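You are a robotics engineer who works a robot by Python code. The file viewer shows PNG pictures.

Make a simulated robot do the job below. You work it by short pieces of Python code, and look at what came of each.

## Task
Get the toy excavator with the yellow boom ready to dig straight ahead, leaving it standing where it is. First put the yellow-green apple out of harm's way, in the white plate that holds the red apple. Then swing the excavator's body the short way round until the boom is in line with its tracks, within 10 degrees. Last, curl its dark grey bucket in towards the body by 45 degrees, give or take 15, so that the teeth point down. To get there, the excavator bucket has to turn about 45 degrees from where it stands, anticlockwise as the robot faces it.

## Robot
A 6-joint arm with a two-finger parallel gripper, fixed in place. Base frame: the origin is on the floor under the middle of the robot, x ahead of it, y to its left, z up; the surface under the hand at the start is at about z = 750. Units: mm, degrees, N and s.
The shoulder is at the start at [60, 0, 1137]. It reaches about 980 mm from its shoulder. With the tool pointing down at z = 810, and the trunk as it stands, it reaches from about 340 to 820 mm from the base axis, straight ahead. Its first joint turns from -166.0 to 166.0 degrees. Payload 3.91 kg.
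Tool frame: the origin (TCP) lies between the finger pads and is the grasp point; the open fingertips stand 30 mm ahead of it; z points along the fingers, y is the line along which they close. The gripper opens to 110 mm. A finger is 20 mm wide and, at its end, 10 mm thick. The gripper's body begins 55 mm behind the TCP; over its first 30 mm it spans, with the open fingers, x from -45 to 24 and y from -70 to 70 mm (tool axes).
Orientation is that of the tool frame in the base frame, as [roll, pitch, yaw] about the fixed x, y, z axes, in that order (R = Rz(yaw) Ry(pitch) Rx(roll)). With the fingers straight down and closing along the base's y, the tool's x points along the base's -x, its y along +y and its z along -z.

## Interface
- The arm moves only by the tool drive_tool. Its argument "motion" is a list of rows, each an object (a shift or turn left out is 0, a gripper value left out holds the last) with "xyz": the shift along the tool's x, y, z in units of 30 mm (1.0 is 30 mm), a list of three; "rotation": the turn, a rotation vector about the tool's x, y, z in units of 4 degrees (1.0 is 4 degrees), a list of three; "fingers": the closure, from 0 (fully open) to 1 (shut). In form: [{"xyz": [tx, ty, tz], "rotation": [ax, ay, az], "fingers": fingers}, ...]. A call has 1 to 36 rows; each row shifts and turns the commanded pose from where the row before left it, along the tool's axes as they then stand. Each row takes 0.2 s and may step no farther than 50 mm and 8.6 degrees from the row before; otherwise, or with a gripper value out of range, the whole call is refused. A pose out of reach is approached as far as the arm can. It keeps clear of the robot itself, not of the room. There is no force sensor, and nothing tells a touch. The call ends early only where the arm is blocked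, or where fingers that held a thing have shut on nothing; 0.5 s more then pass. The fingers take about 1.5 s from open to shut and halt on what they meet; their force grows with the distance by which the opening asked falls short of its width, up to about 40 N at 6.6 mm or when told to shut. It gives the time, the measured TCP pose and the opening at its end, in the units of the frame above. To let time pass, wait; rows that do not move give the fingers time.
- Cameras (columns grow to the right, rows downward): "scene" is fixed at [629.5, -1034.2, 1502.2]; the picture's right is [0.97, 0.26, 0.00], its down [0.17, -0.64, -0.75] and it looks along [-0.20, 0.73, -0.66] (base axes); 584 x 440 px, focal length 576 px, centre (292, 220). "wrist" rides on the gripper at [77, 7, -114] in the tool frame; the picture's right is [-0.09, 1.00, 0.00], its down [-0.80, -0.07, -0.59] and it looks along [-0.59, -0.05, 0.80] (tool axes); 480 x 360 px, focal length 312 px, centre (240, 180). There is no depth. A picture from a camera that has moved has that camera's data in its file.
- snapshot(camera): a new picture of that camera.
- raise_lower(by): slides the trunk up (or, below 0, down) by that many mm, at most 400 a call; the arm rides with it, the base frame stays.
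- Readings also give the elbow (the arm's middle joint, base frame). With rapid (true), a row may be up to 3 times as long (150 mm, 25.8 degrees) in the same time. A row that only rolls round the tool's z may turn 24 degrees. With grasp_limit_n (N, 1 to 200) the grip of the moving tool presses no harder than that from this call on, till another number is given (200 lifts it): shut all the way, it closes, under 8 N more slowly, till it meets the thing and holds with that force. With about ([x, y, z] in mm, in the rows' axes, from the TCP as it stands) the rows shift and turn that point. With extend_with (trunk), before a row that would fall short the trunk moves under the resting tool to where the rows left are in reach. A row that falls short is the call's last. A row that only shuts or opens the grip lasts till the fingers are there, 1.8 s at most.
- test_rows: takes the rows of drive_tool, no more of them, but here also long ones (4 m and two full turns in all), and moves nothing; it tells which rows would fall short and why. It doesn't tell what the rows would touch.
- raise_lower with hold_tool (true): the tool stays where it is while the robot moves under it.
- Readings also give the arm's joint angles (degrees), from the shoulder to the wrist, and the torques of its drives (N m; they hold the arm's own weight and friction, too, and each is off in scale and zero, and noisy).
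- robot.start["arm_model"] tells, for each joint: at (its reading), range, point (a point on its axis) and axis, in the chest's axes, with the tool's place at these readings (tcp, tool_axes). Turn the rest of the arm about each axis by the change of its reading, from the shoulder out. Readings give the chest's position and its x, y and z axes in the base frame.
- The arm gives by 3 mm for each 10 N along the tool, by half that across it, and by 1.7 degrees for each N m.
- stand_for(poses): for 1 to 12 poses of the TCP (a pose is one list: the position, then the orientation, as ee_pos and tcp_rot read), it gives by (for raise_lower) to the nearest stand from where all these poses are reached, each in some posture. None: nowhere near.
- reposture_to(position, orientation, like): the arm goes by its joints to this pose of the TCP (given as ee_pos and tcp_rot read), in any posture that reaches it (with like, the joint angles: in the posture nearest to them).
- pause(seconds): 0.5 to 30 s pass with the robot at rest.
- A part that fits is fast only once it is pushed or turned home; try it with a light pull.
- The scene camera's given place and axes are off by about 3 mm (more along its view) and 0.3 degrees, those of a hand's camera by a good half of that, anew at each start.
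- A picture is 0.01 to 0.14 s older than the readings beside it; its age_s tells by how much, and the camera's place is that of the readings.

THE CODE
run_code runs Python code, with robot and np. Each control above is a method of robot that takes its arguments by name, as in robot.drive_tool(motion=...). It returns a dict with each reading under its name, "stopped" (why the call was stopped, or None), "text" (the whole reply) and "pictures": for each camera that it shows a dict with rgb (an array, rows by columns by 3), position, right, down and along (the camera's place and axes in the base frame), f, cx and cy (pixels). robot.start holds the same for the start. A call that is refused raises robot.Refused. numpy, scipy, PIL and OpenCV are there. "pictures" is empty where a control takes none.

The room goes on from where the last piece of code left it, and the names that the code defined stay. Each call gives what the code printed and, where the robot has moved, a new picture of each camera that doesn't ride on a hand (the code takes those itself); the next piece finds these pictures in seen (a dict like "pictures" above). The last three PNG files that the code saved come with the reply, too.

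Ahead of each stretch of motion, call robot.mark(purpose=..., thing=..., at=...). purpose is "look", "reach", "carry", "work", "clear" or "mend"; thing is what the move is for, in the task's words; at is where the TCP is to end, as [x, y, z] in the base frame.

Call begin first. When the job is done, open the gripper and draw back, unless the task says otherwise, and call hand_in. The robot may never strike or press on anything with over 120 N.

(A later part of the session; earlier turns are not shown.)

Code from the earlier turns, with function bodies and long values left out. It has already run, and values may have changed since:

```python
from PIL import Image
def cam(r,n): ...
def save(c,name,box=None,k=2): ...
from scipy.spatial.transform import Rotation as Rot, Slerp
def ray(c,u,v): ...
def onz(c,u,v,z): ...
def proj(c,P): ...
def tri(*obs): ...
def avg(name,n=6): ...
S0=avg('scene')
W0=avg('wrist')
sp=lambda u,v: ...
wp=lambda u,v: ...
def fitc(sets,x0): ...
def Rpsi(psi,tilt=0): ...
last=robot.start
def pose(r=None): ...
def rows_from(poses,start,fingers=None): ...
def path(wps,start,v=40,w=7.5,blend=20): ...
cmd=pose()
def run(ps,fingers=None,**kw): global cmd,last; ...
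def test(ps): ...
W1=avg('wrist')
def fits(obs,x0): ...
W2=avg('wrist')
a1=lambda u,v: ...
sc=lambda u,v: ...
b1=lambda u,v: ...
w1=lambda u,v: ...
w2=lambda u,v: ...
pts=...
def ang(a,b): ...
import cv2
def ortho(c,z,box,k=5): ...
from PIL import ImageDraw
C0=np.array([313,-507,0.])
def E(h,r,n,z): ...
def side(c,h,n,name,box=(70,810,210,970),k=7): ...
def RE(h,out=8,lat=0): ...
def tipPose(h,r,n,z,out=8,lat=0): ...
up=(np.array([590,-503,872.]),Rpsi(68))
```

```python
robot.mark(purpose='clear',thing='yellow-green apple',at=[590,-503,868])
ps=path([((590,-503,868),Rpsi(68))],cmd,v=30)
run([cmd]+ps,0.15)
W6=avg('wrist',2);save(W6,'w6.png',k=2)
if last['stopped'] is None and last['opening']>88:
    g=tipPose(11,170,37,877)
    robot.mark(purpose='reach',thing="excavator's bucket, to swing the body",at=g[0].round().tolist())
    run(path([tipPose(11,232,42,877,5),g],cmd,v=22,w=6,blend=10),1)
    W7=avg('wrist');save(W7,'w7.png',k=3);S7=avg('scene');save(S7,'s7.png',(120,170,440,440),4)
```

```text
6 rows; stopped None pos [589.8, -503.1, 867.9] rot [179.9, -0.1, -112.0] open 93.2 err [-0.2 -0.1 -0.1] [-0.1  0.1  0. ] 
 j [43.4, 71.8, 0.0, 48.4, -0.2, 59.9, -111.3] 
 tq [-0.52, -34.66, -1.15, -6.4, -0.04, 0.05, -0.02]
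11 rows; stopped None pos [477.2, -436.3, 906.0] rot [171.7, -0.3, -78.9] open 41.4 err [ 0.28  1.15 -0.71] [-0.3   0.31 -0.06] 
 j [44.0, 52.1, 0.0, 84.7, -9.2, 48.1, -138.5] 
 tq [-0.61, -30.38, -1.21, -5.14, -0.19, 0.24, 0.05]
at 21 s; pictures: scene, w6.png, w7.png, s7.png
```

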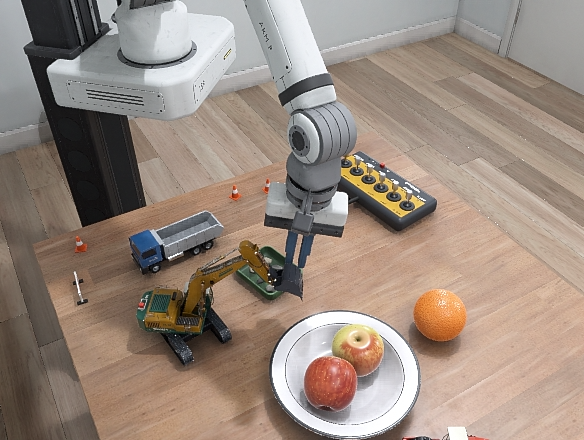

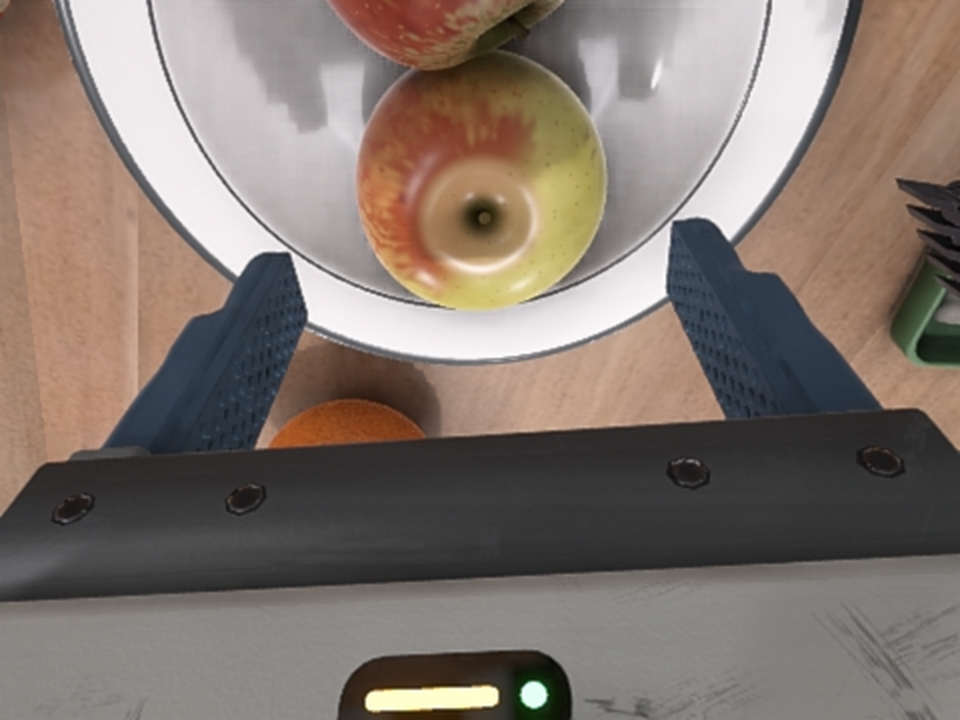

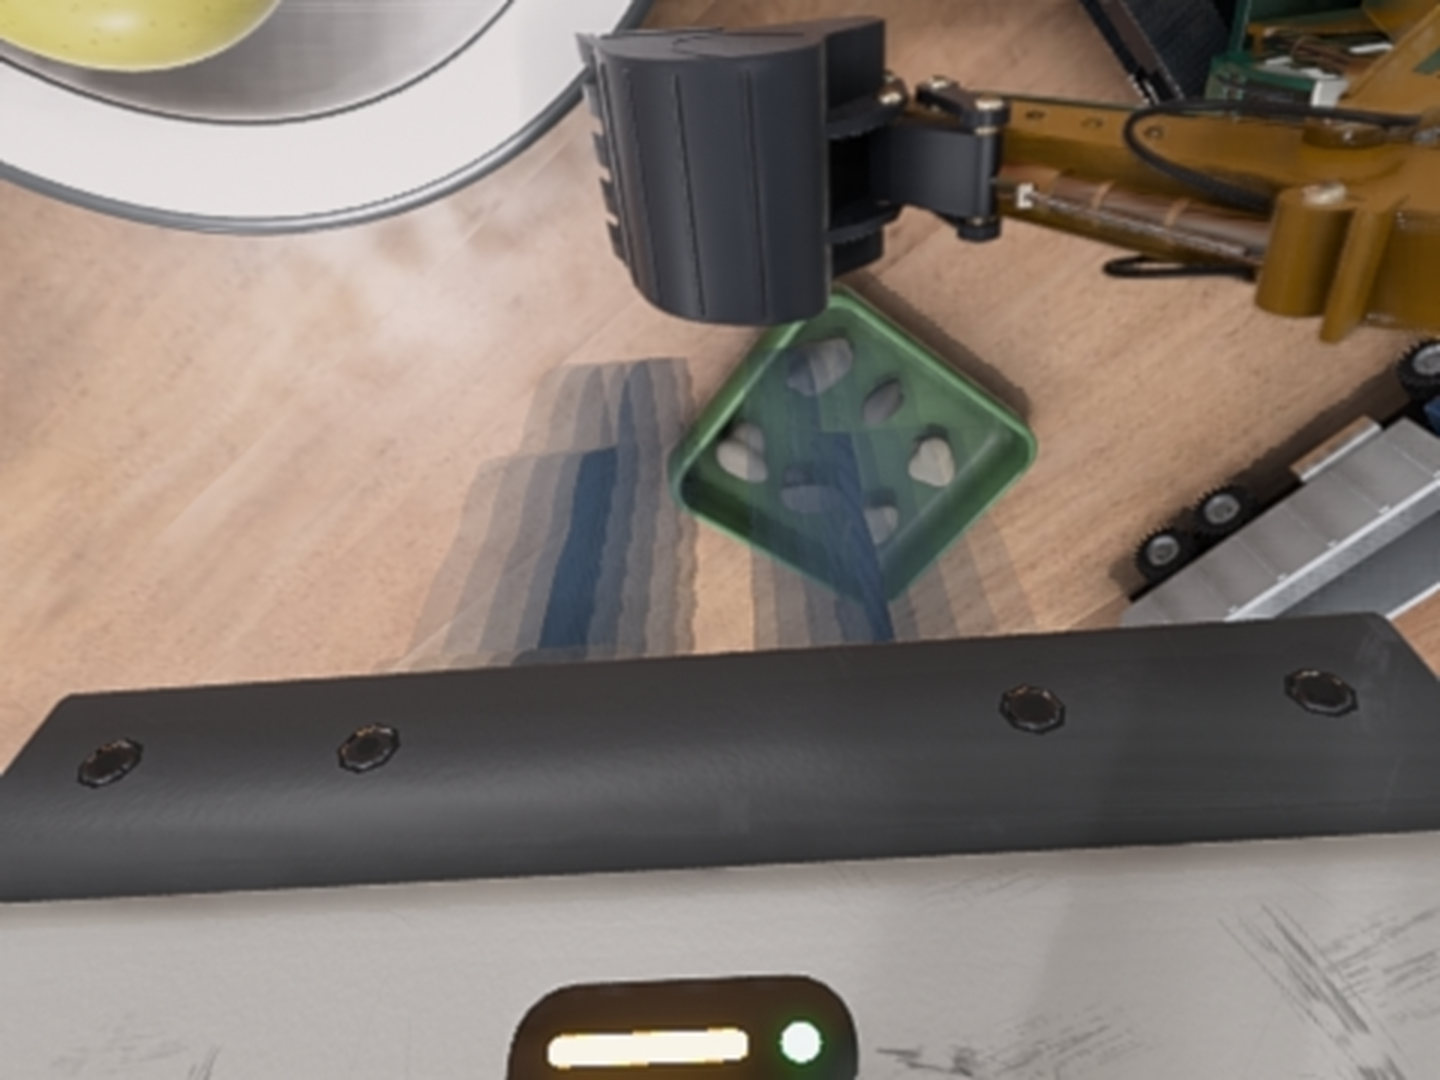

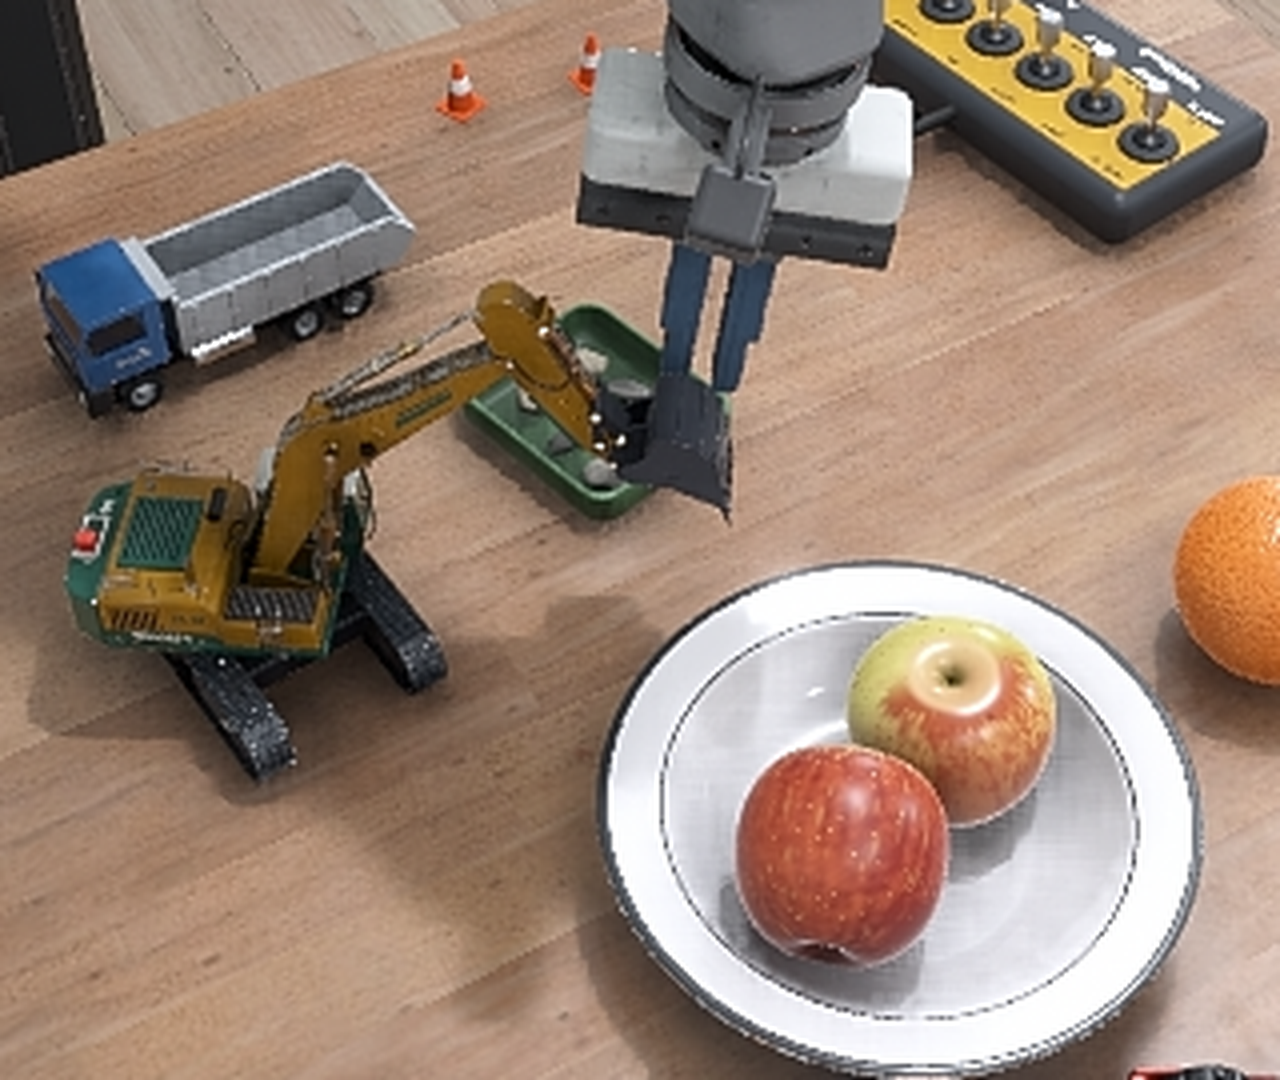

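```python
W7=avg('wrist',4);save(W7,'w7.png',k=3)
w7=lambda u,v:(W7,u/3,v/3)
def toE(P,h):
    a=np.radians(h);d=np.array(P)-C0;return np.array([d[0]*np.cos(a)+d[1]*np.sin(a),-d[0]*np.sin(a)+d[1]*np.cos(a),P[2]])
for k,o in {'rod':w7(990,104),'linkstick':w7(937,85),'linkb':w7(890,95),'tooth':w7(577,35)}.items():
    P,e=tri(*pts[k],o);print(k,toE(P,11),e)
def onn(o,h,n):
    p,d=ray(*o);a=toE(p,h);b=toE(p+d,h)-a;return a+b*(n-a[1])/b[1]
print('top L',toE(onz(*w7(765,324),896),11),'top R',toE(onz(*w7(745,59),896),11))
```

```text
rod [135.53 -10.25 898.8 ] [[-0.6, -0.3], [-0.3, -0.1], [-2.2, -0.2]]
linkstick [136.91 -10.01 883.5 ] [[-0.3, -0.1], [-0.0, 0.1], [-1.2, -0.3]]
linkb [144.46  -9.95 886.8 ] [[-0.5, 0.2], [-0.3, 0.3], [-0.9, 0.4]]
tooth [185.27 -16.96 851.3 ] [[-0.5, 0.3], [-0.3, 0.2], [-0.7, 0.7]]
top L [164.66  16.2  896.  ] top R [165.03 -18.15 896.  ]
at 21 s; pictures: w7.png
```

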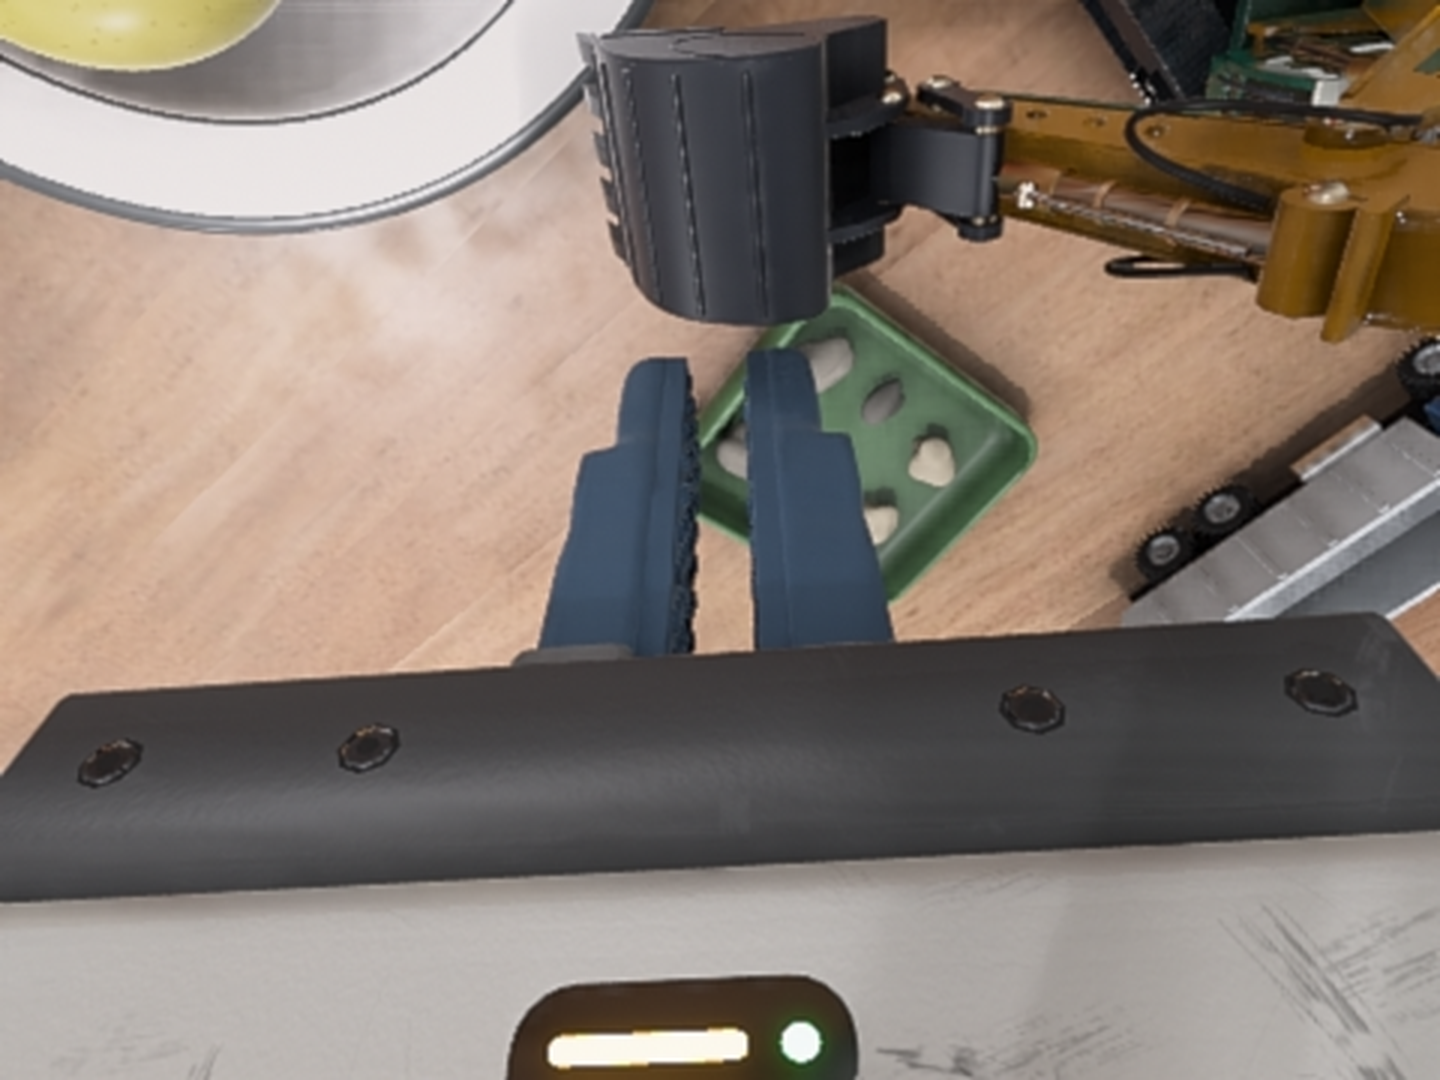

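```python
robot.mark(purpose='work',thing="swing the excavator's body",at=tipPose(-38.5,169,26,877)[0].round().tolist())
ps=[tipPose(11,169,n,877) for n in (35,32,29,26)]+[tipPose(h,169,26,877) for h in (10,8.7,7.3,6,4.8,4)]
run(ps,1)
W8=avg('wrist',3);save(W8,'w8.png',k=2);S8=avg('scene');save(S8,'s8.png',(120,230,320,380),7)
```

```text
10 rows; stopped None pos [483.6, -466.8, 906.5] rot [171.7, 0.1, -86.3] open 0.9 err [-0.34  2.18 -0.21] [-0.3  -0.14  0.28] 
 j [45.7, 55.7, 0.0, 76.9, -7.8, 53.1, -134.6] 
 tq [-0.28, -31.03, -1.42, -5.49, -0.16, 0.22, 0.08]
at 23 s; pictures: scene, w8.png, s8.png
```

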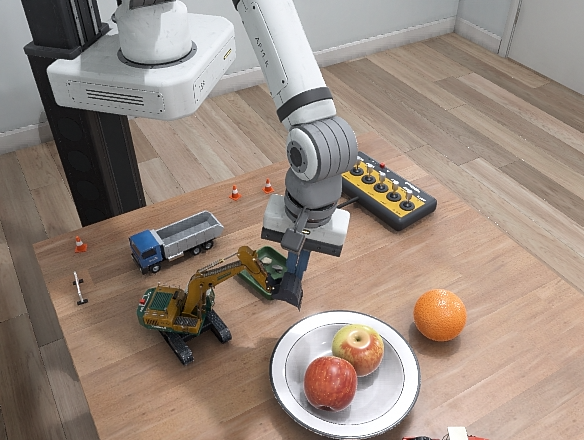

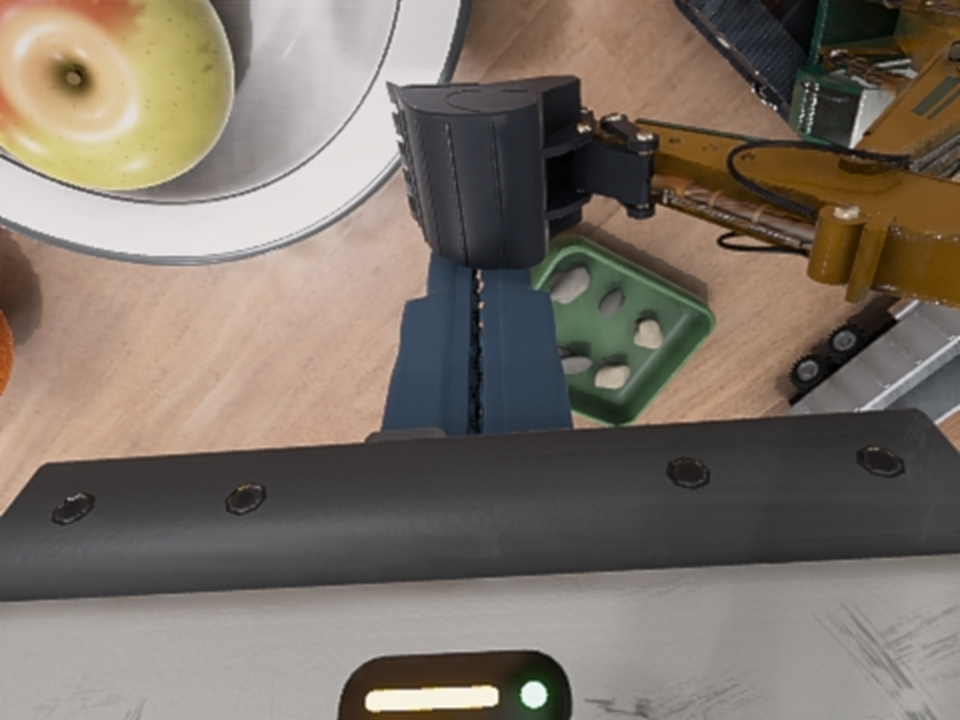

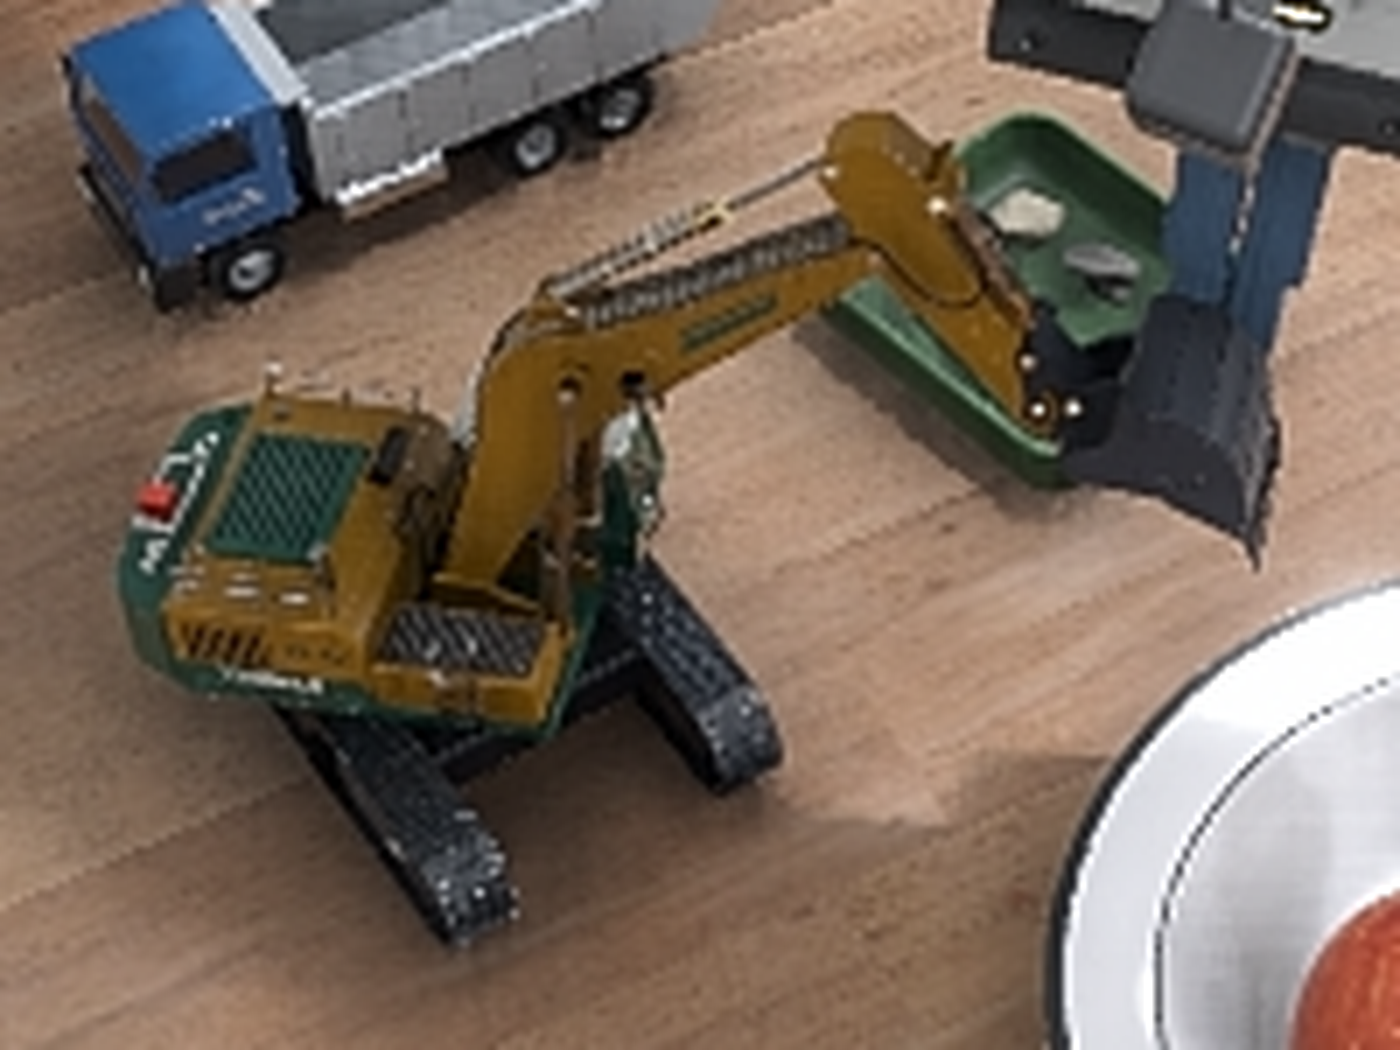

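```python
n=17;wt=np.minimum(1,np.minimum(np.arange(1,n+1),np.arange(n,0,-1))/3);hs=4+(-38.8-4)*np.cumsum(wt)/wt.sum()
run([tipPose(h,169,26,877) for h in hs],1)
W9=avg('wrist',4);save(W9,'w9.png',k=3);S9=avg('scene');save(S9,'s9.png',(110,240,310,400),7)
```

```text
17 rows; stopped None pos [465.1, -594.8, 908.7] rot [171.9, 0.2, -128.8] open 0.0 err [0.85 0.45 1.99] [-0.1  -0.2  -0.03] 
 j [55.2, 72.2, 0.0, 41.2, -2.1, 74.4, -105.8] 
 tq [-0.88, -35.34, -1.47, -5.7, -0.07, 0.21, -0.02]
at 27 s; pictures: scene, w9.png, s9.png
```

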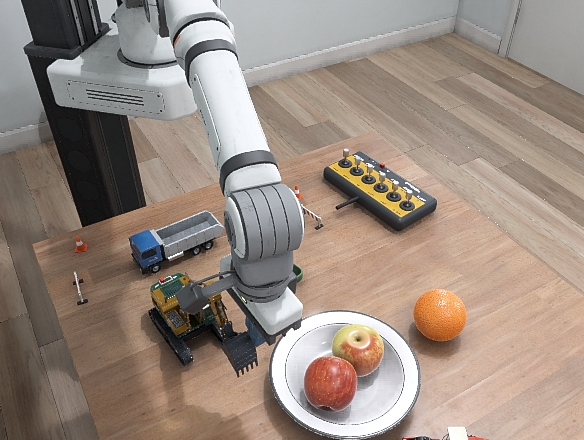

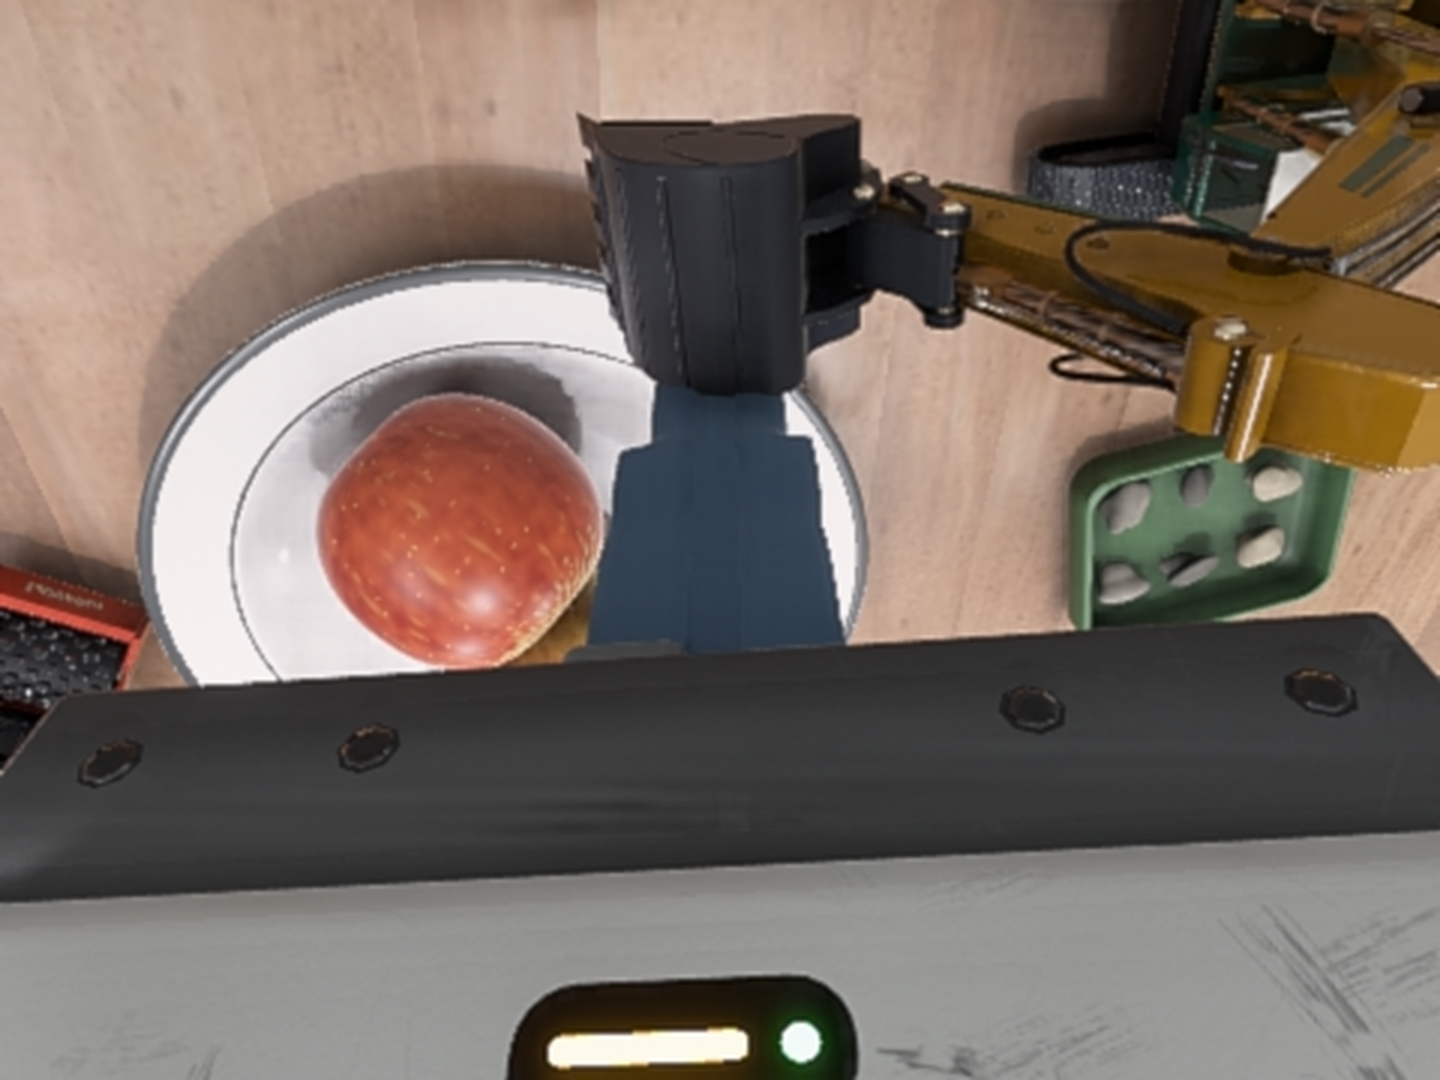

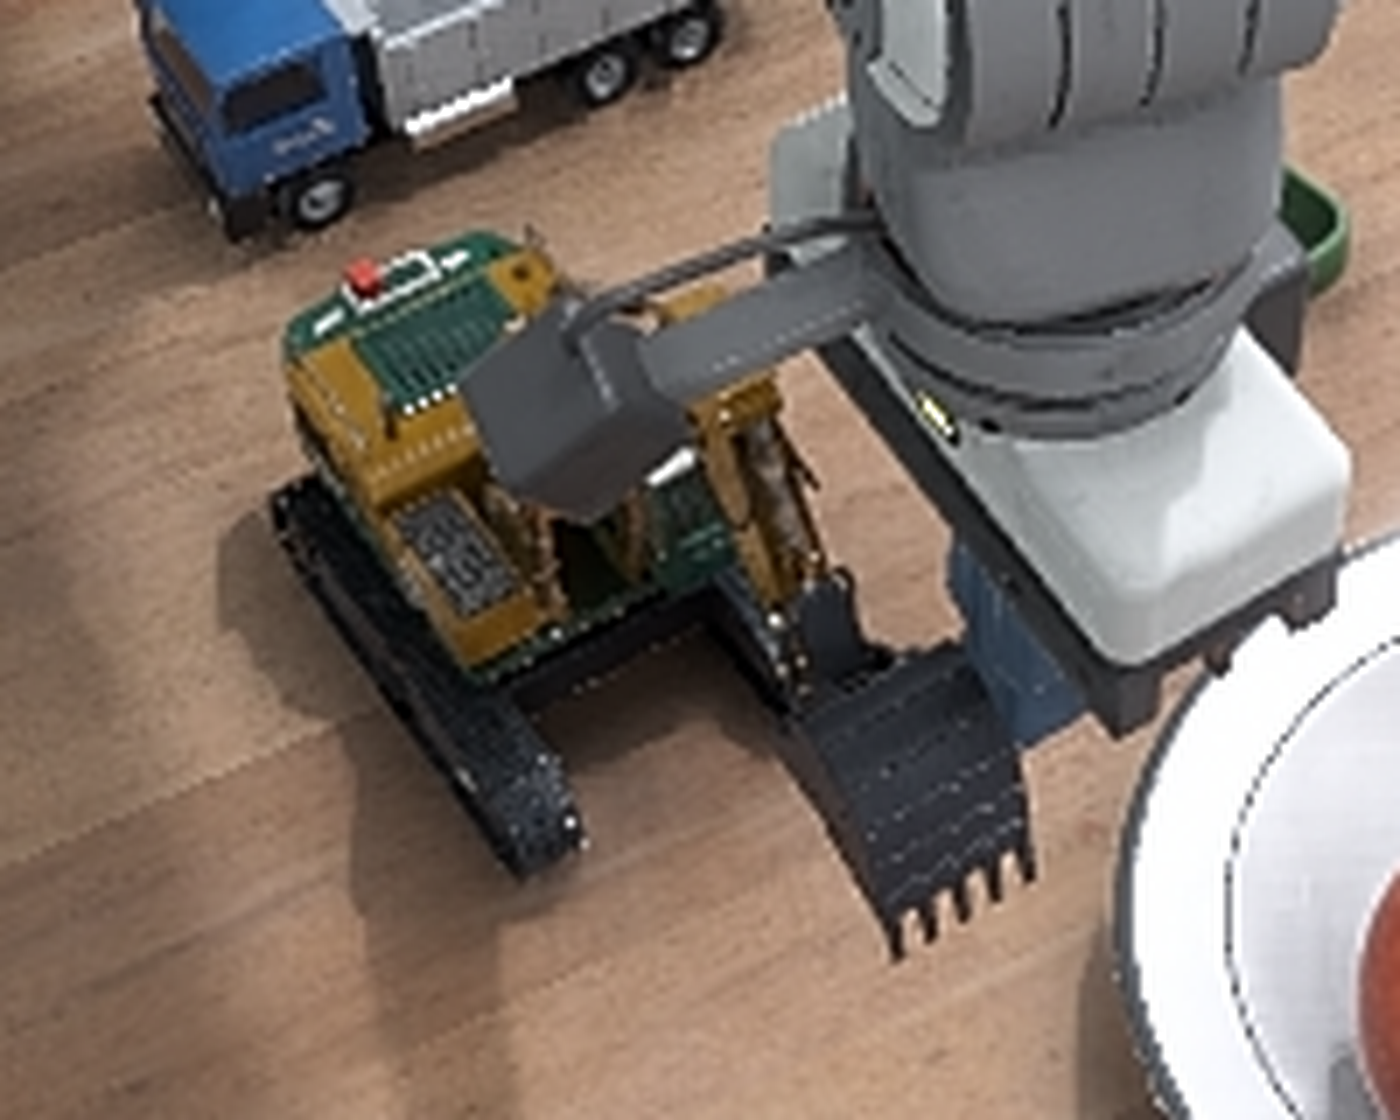

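```python
s9=lambda u,v:(S9,110+u/7,240+v/7); w9=lambda u,v:(W9,u/3,v/3)
print('track',ang(onz(*s9(275,530),750),onz(*s9(520,878),750)))
print('body side',ang(onz(*s9(388,512),803),onz(*s9(465,617),803)),'body front',ang(onz(*s9(482,683),787),onz(*s9(660,598),787))-90,'frame',ang(onz(*s9(530,710),765),onz(*s9(700,630),765))-90,'teeth',ang(onz(*s9(896,958),851),onz(*s9(1031,882),851))-90)
H=-38.6
for k,o,z in [('rod',w9(952,208),898.8),('linkstick',w9(910,179),883.5),('linkb',w9(863,191),886.8),('tooth',w9(578,112),851.3),('topL',w9(745,394),896),('topR',w9(725,167),896)]:
    print(k,toE(onz(*o,z),H))
P,e=tri(w9(578,112),s9(896,960));print(toE(P,H),e)
P,e=tri(w9(952,208),s9(775,621));print(toE(P,H),e)
sw=onz(*s9(362,272),812);print('switch->rod',ang(sw,P),'before',ang(onz(*sc(147,522),812),np.array([448.3,-489.3,0])))
Image.fromarray(ortho(S9,780,(220,-620,460,-400))).save('b.png')
print(last['chest position'])
for out,lat in [(8,0),(12,0),(16,0),(20,0),(16,10),(20,10),(25,20),(25,30),(30,30)]:
    print(out,lat,end=' ');test([tipPose(H,185,0,905,out,lat),tipPose(H,190,0,885,out,lat),tipPose(H,188,0,850,out,lat)])
```

```text
track -38.50621297378209
body side -38.52778807757234 body front -42.14322055021 frame -42.87972375540464 teeth -40.57290899380034
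rod [137.1   -9.09 898.8 ]
linkstick [138.13  -8.95 883.5 ]
linkb [146.1   -9.18 886.8 ]
tooth [185.15 -17.39 851.3 ]
topL [166.74  15.45 896.  ]
topR [166.84 -17.51 896.  ]
[185.33 -16.09 849.7 ] [[0.0, 2.2], [-0.7, 0.4]]
[134.85  -6.87 892.6 ] [[-0.0, 0.1], [-0.0, 0.0]]
switch->rod -39.32964542007505 before 10.619814611557633
[0.3, -0.3, 1137.4]
8 0 every row is in reach
12 0 would fall short: row 1, 2 (row 1: the arm is stretched; short by 12.0 mm and 1.0 degrees; no clear posture reaches the last pose from here; it does with the tool turned by [-19.0, -23.0, 0.0] degrees about the base axes; with extend_with the robot looks for a place from which the rows are in reach)
16 0 would fall short: row 1, 2 (row 1: the arm is stretched; short by 21.0 mm and 4.0 degrees; no clear posture reaches the last pose from here; it does with the tool turned by [-19.0, -23.0, 0.0] degrees about the base axes; with extend_with the robot looks for a place from which the rows are in reach)
20 0 would fall short: row 1, 2, 3 (row 1: the arm is stretched; short by 27.0 mm and 8.0 degrees; no clear posture reaches the last pose from here; with extend_with the robot looks for a place from which the rows are in reach)
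16 10 would fall short: row 1, 2, 3 (row 1: the arm is stretched; short by 14.0 mm and 4.0 degrees; no clear posture reaches the last pose from here; it does with the tool turned by [-17.0, -24.0, 5.0] degrees about the base axes; with extend_with the robot looks for a place from which the rows are in reach)
20 10 would fall short: row 1, 2, 3 (row 1: the arm is stretched; short by 21.0 mm and 8.0 degrees; no clear posture reaches the last pose from here; it does with the tool turned by [-17.0, -24.0, 5.0] degrees about the base axes; with extend_with the robot looks for a place from which the rows are in reach)
25 20 would fall short: row 1, 2, 3 (row 1: the arm is stretched; short by 22.0 mm and 15.0 degrees; no clear posture reaches the last pose from here; it does with the tool turned by [-14.0, -25.0, 9.0] degrees about the base axes; with extend_with the robot looks for a place from which the rows are in reach)
25 30 would fall short: row 1, 2, 3 (row 1: the arm is stretched; short by 16.0 mm and 15.0 degrees; no clear posture reaches the last pose from here; it does with the tool turned by [-11.0, -24.0, 14.0] degrees about the base axes; with extend_with the robot looks for a place from which the rows are in reach)
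30 30 would fall short: row 1, 2, 3 (row 1: the arm is stretched; short by 21.0 mm and 22.0 degrees; no clear posture reaches the last pose from here; with extend_with the robot looks for a place from which the rows are in reach)
at 27 s; pictures: scene, b.png
```

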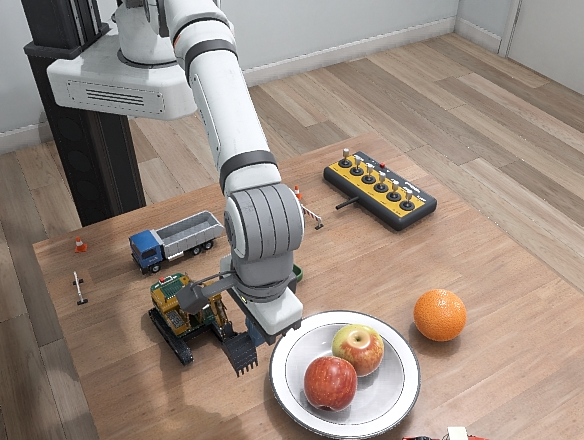

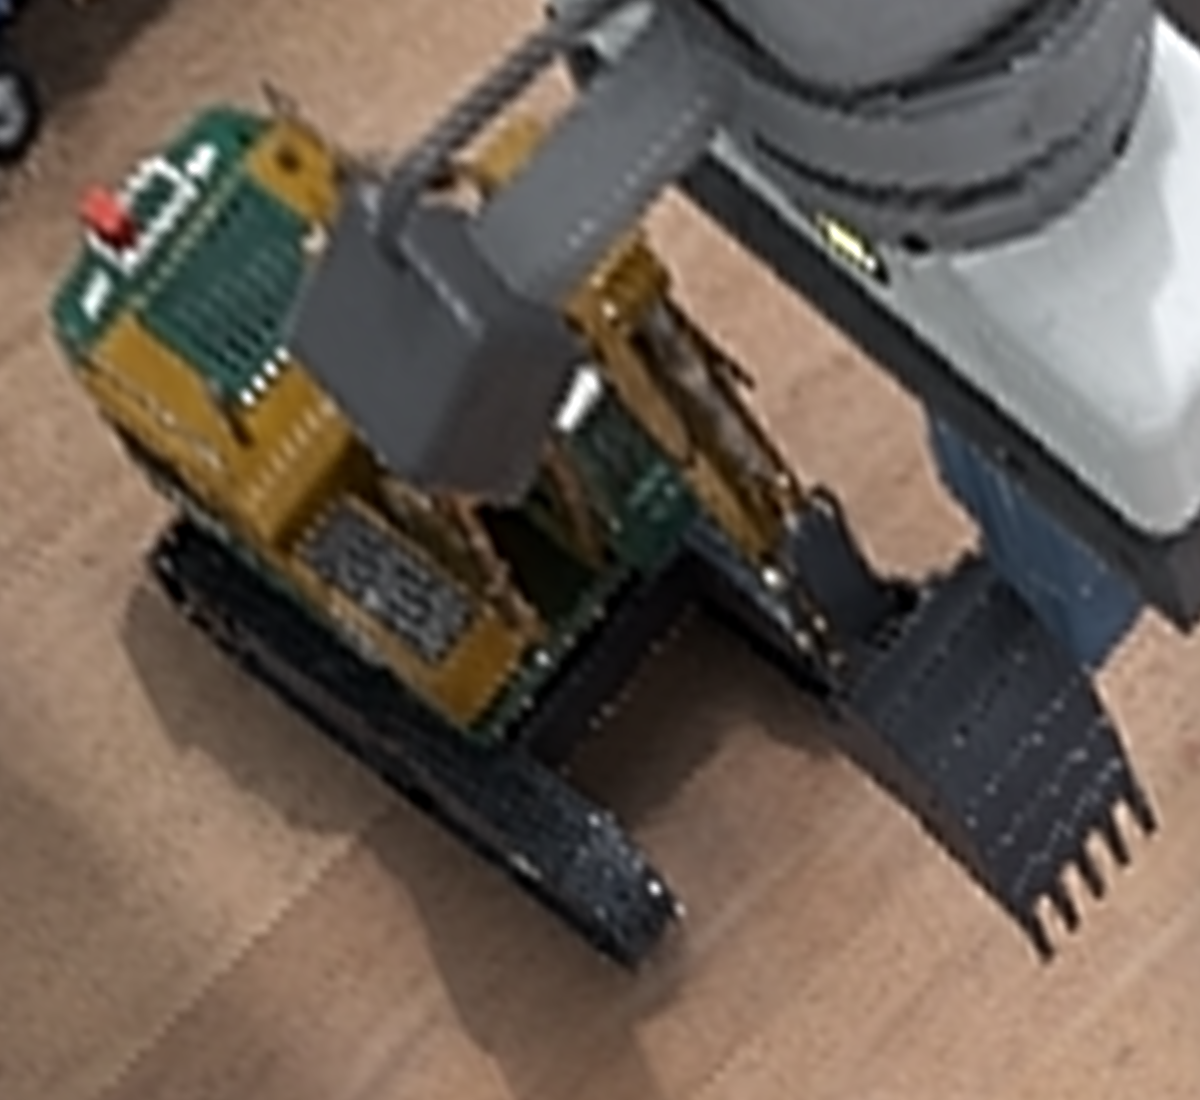

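```python
PIV=np.array([143,873.5])
prof=np.array([(13,14),(15.5,21),(17,22.4),(19,23),(21.5,23),(25,22.1),(28.5,20.5),(32,18.4),(35.5,15.5),(39.5,6.5),(41.5,-8.5),(43.5,-21.5)])
def rot2(p,t):
    t=np.radians(t);return p@np.array([[np.cos(t),-np.sin(t)],[np.sin(t),np.cos(t)]])
OUT=3;u=np.array([np.sin(np.radians(OUT)),np.cos(np.radians(OUT))])
tips=[np.array([166,896.4])]
for t in range(60):
    q=rot2(prof,t);i=np.argmax(q@u);tips.append(tips[-1]+rot2(prof,t+1)[i]-q[i]+[0.03,0])
tips=np.array(tips);print(tips[::5])
g=tipPose(H,165,-1,902,OUT)
robot.mark(purpose='reach',thing='dark grey bucket',at=g[0].round().tolist())
run([tipPose(H,169,29,882,8),tipPose(H,168,30,894,7),tipPose(H,167,27,905,6),tipPose(H,166,16,908,5),tipPose(H,165,5,906,4),tipPose(H,165,0,904,3),g],1)
W10=avg('wrist',3);save(W10,'w10.png',k=3);S10=avg('scene',4);save(S10,'s10.png',(110,240,310,400),6)
```

```text
[[166.   896.4 ]
 [168.08 894.53]
 [170.   892.62]
 [171.75 890.57]
 [173.32 888.38]
 [174.71 886.27]
 [175.9  884.05]
 [176.9  881.75]
 [177.7  879.38]
 [178.29 876.97]
 [178.68 874.63]
 [178.87 872.35]
 [178.86 870.08]]
7 rows; stopped None pos [443.0, -611.2, 933.2] rot [177.0, 0.0, -128.9] open 0.0 err [0.45 0.5  1.24] [ 0.   -0.02  0.3 ] 
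 j [57.7, 66.3, 0.0, 49.2, -1.1, 67.2, -108.4] 
 tq [-0.75, -34.62, -1.28, -6.51, -0.13, 0.26, 0.07]
at 29 s; pictures: scene, w10.png, s10.png
```

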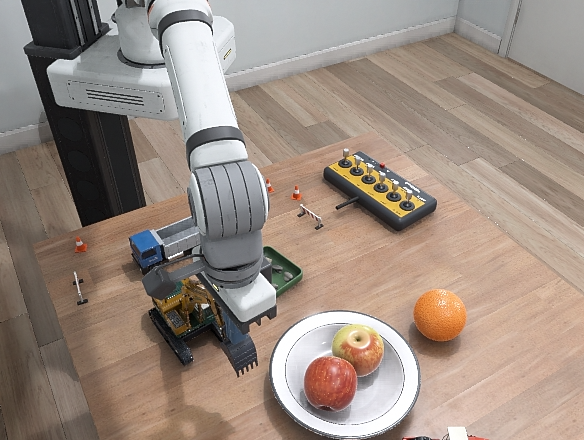

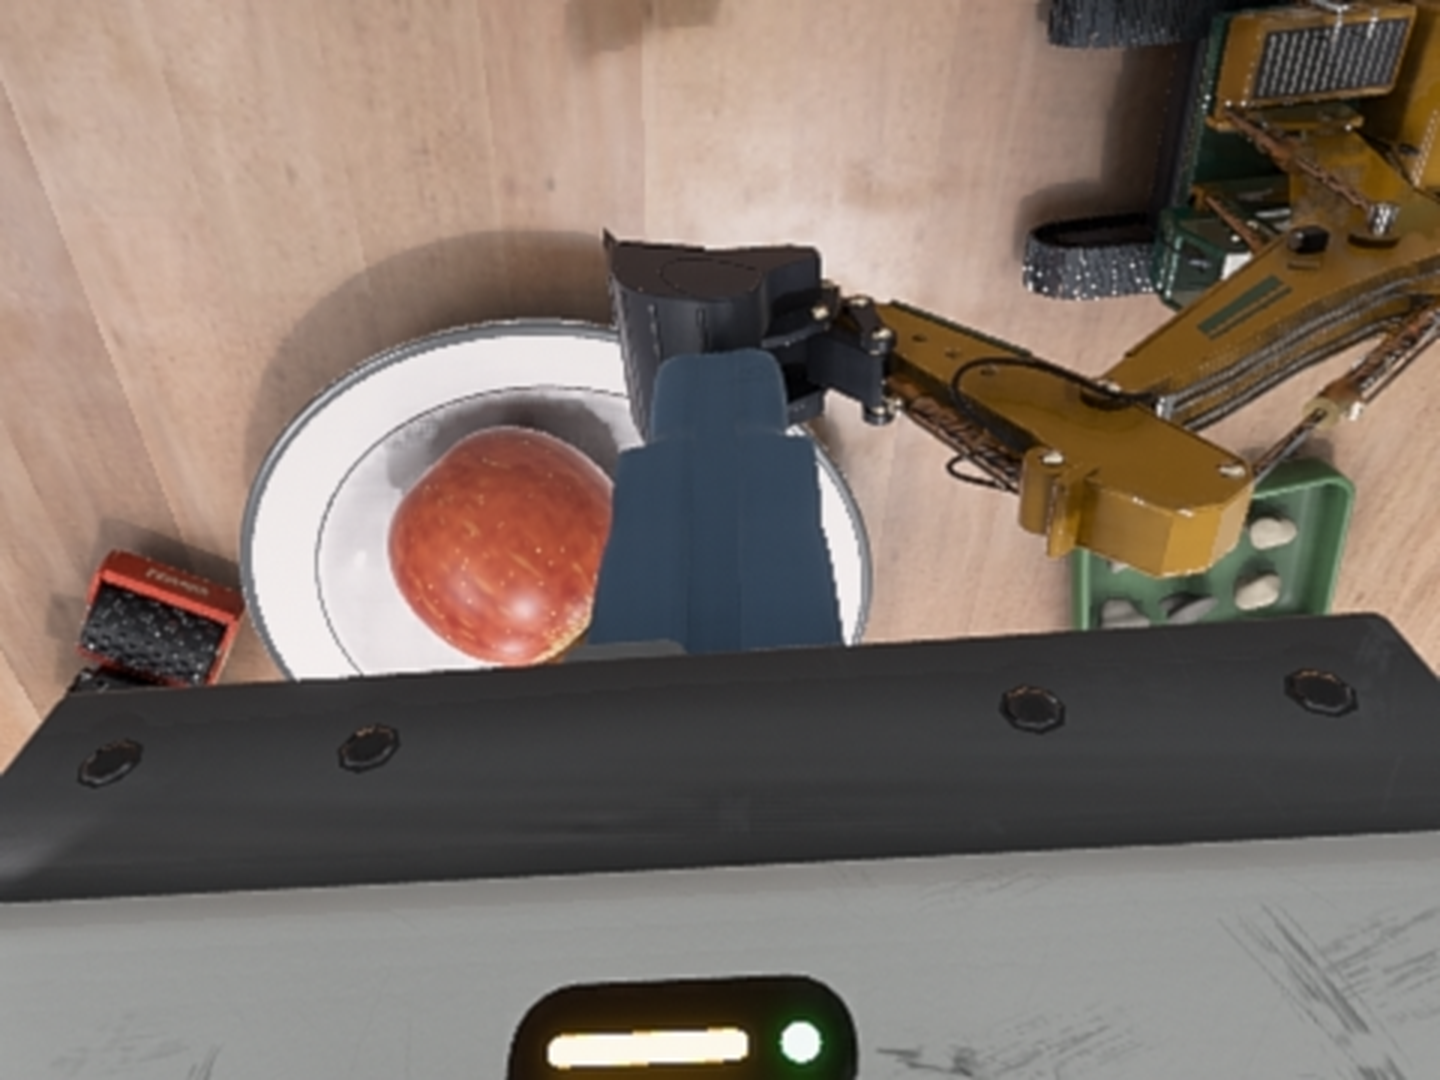

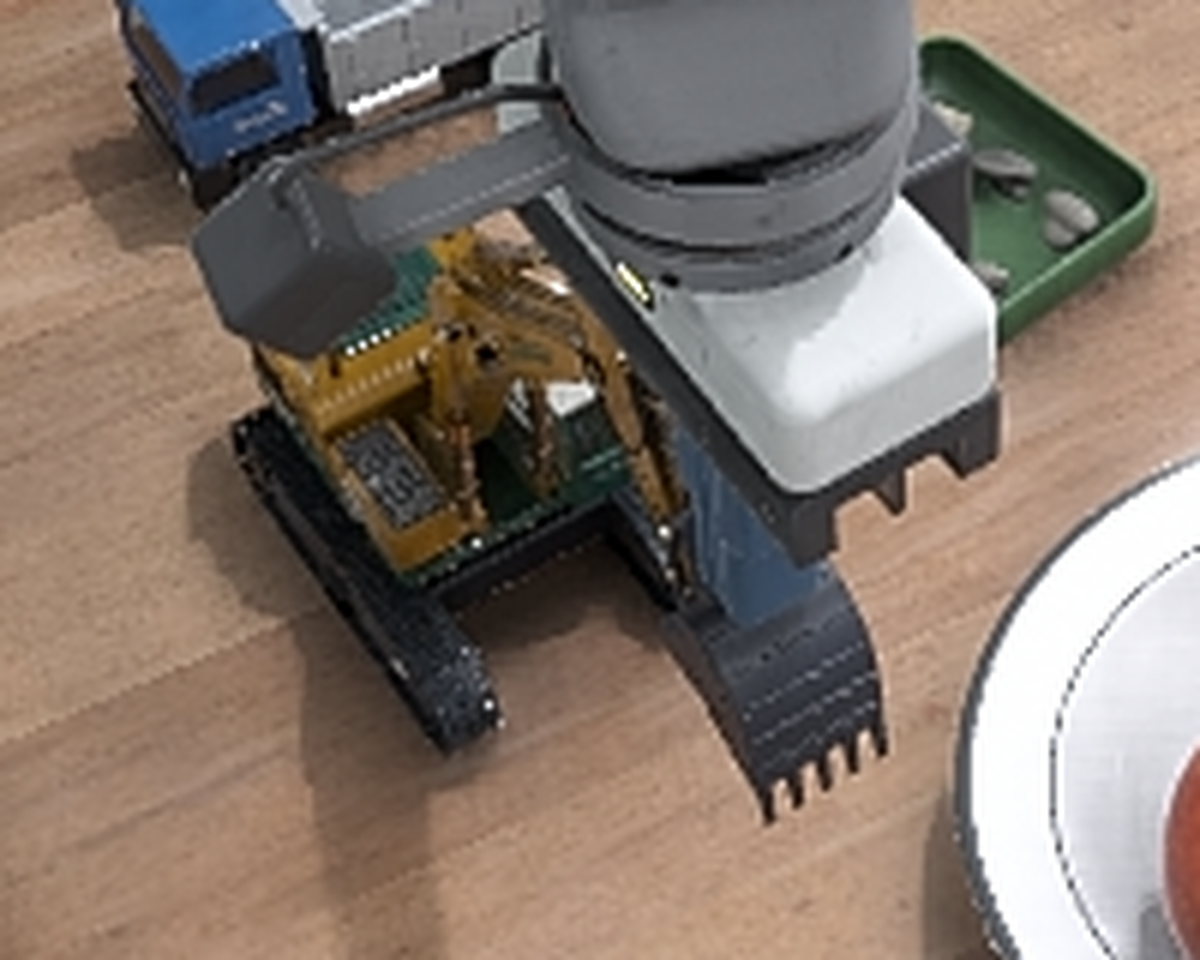

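```python
robot.mark(purpose='work',thing='curl the dark grey bucket',at=tipPose(H,tips[45][0],-1,tips[45][1],OUT)[0].round().tolist())
TP=lambda t:tipPose(H,tips[t][0]-1,-1,tips[t][1],OUT)
run([tipPose(H,165,-1,899,OUT)]+[TP(t) for t in (0,3,6,9,12,15)],1)
W11=avg('wrist',3);save(W11,'w11.png',k=3);S11=avg('scene',4);save(S11,'s11.png',(110,240,310,400),6)
def cmp(cs,n,name,box=(90,820,200,960),k=5):
    ims=[]
    for c in cs: side(c,H,n,'tmp.jpg',box,k);ims.append(np.array(Image.open('tmp.jpg')))
    Image.fromarray(np.hstack(ims)).save(name)
cmp([W10,W11],-9.5,'c.png',k=6)
```

```text
7 rows; stopped None pos [448.3, -614.4, 920.8] rot [177.0, 0.0, -128.9] open 0.0 err [1.25 0.89 0.27] [ 0.   -0.02  0.3 ] 
 j [57.5, 68.6, 0.0, 46.5, -1.1, 67.8, -108.2] 
 tq [-0.43, -35.27, -1.15, -6.11, 0.0, 0.09, 0.05]
at 30 s; pictures: scene, w11.png, s11.png, c.png
```

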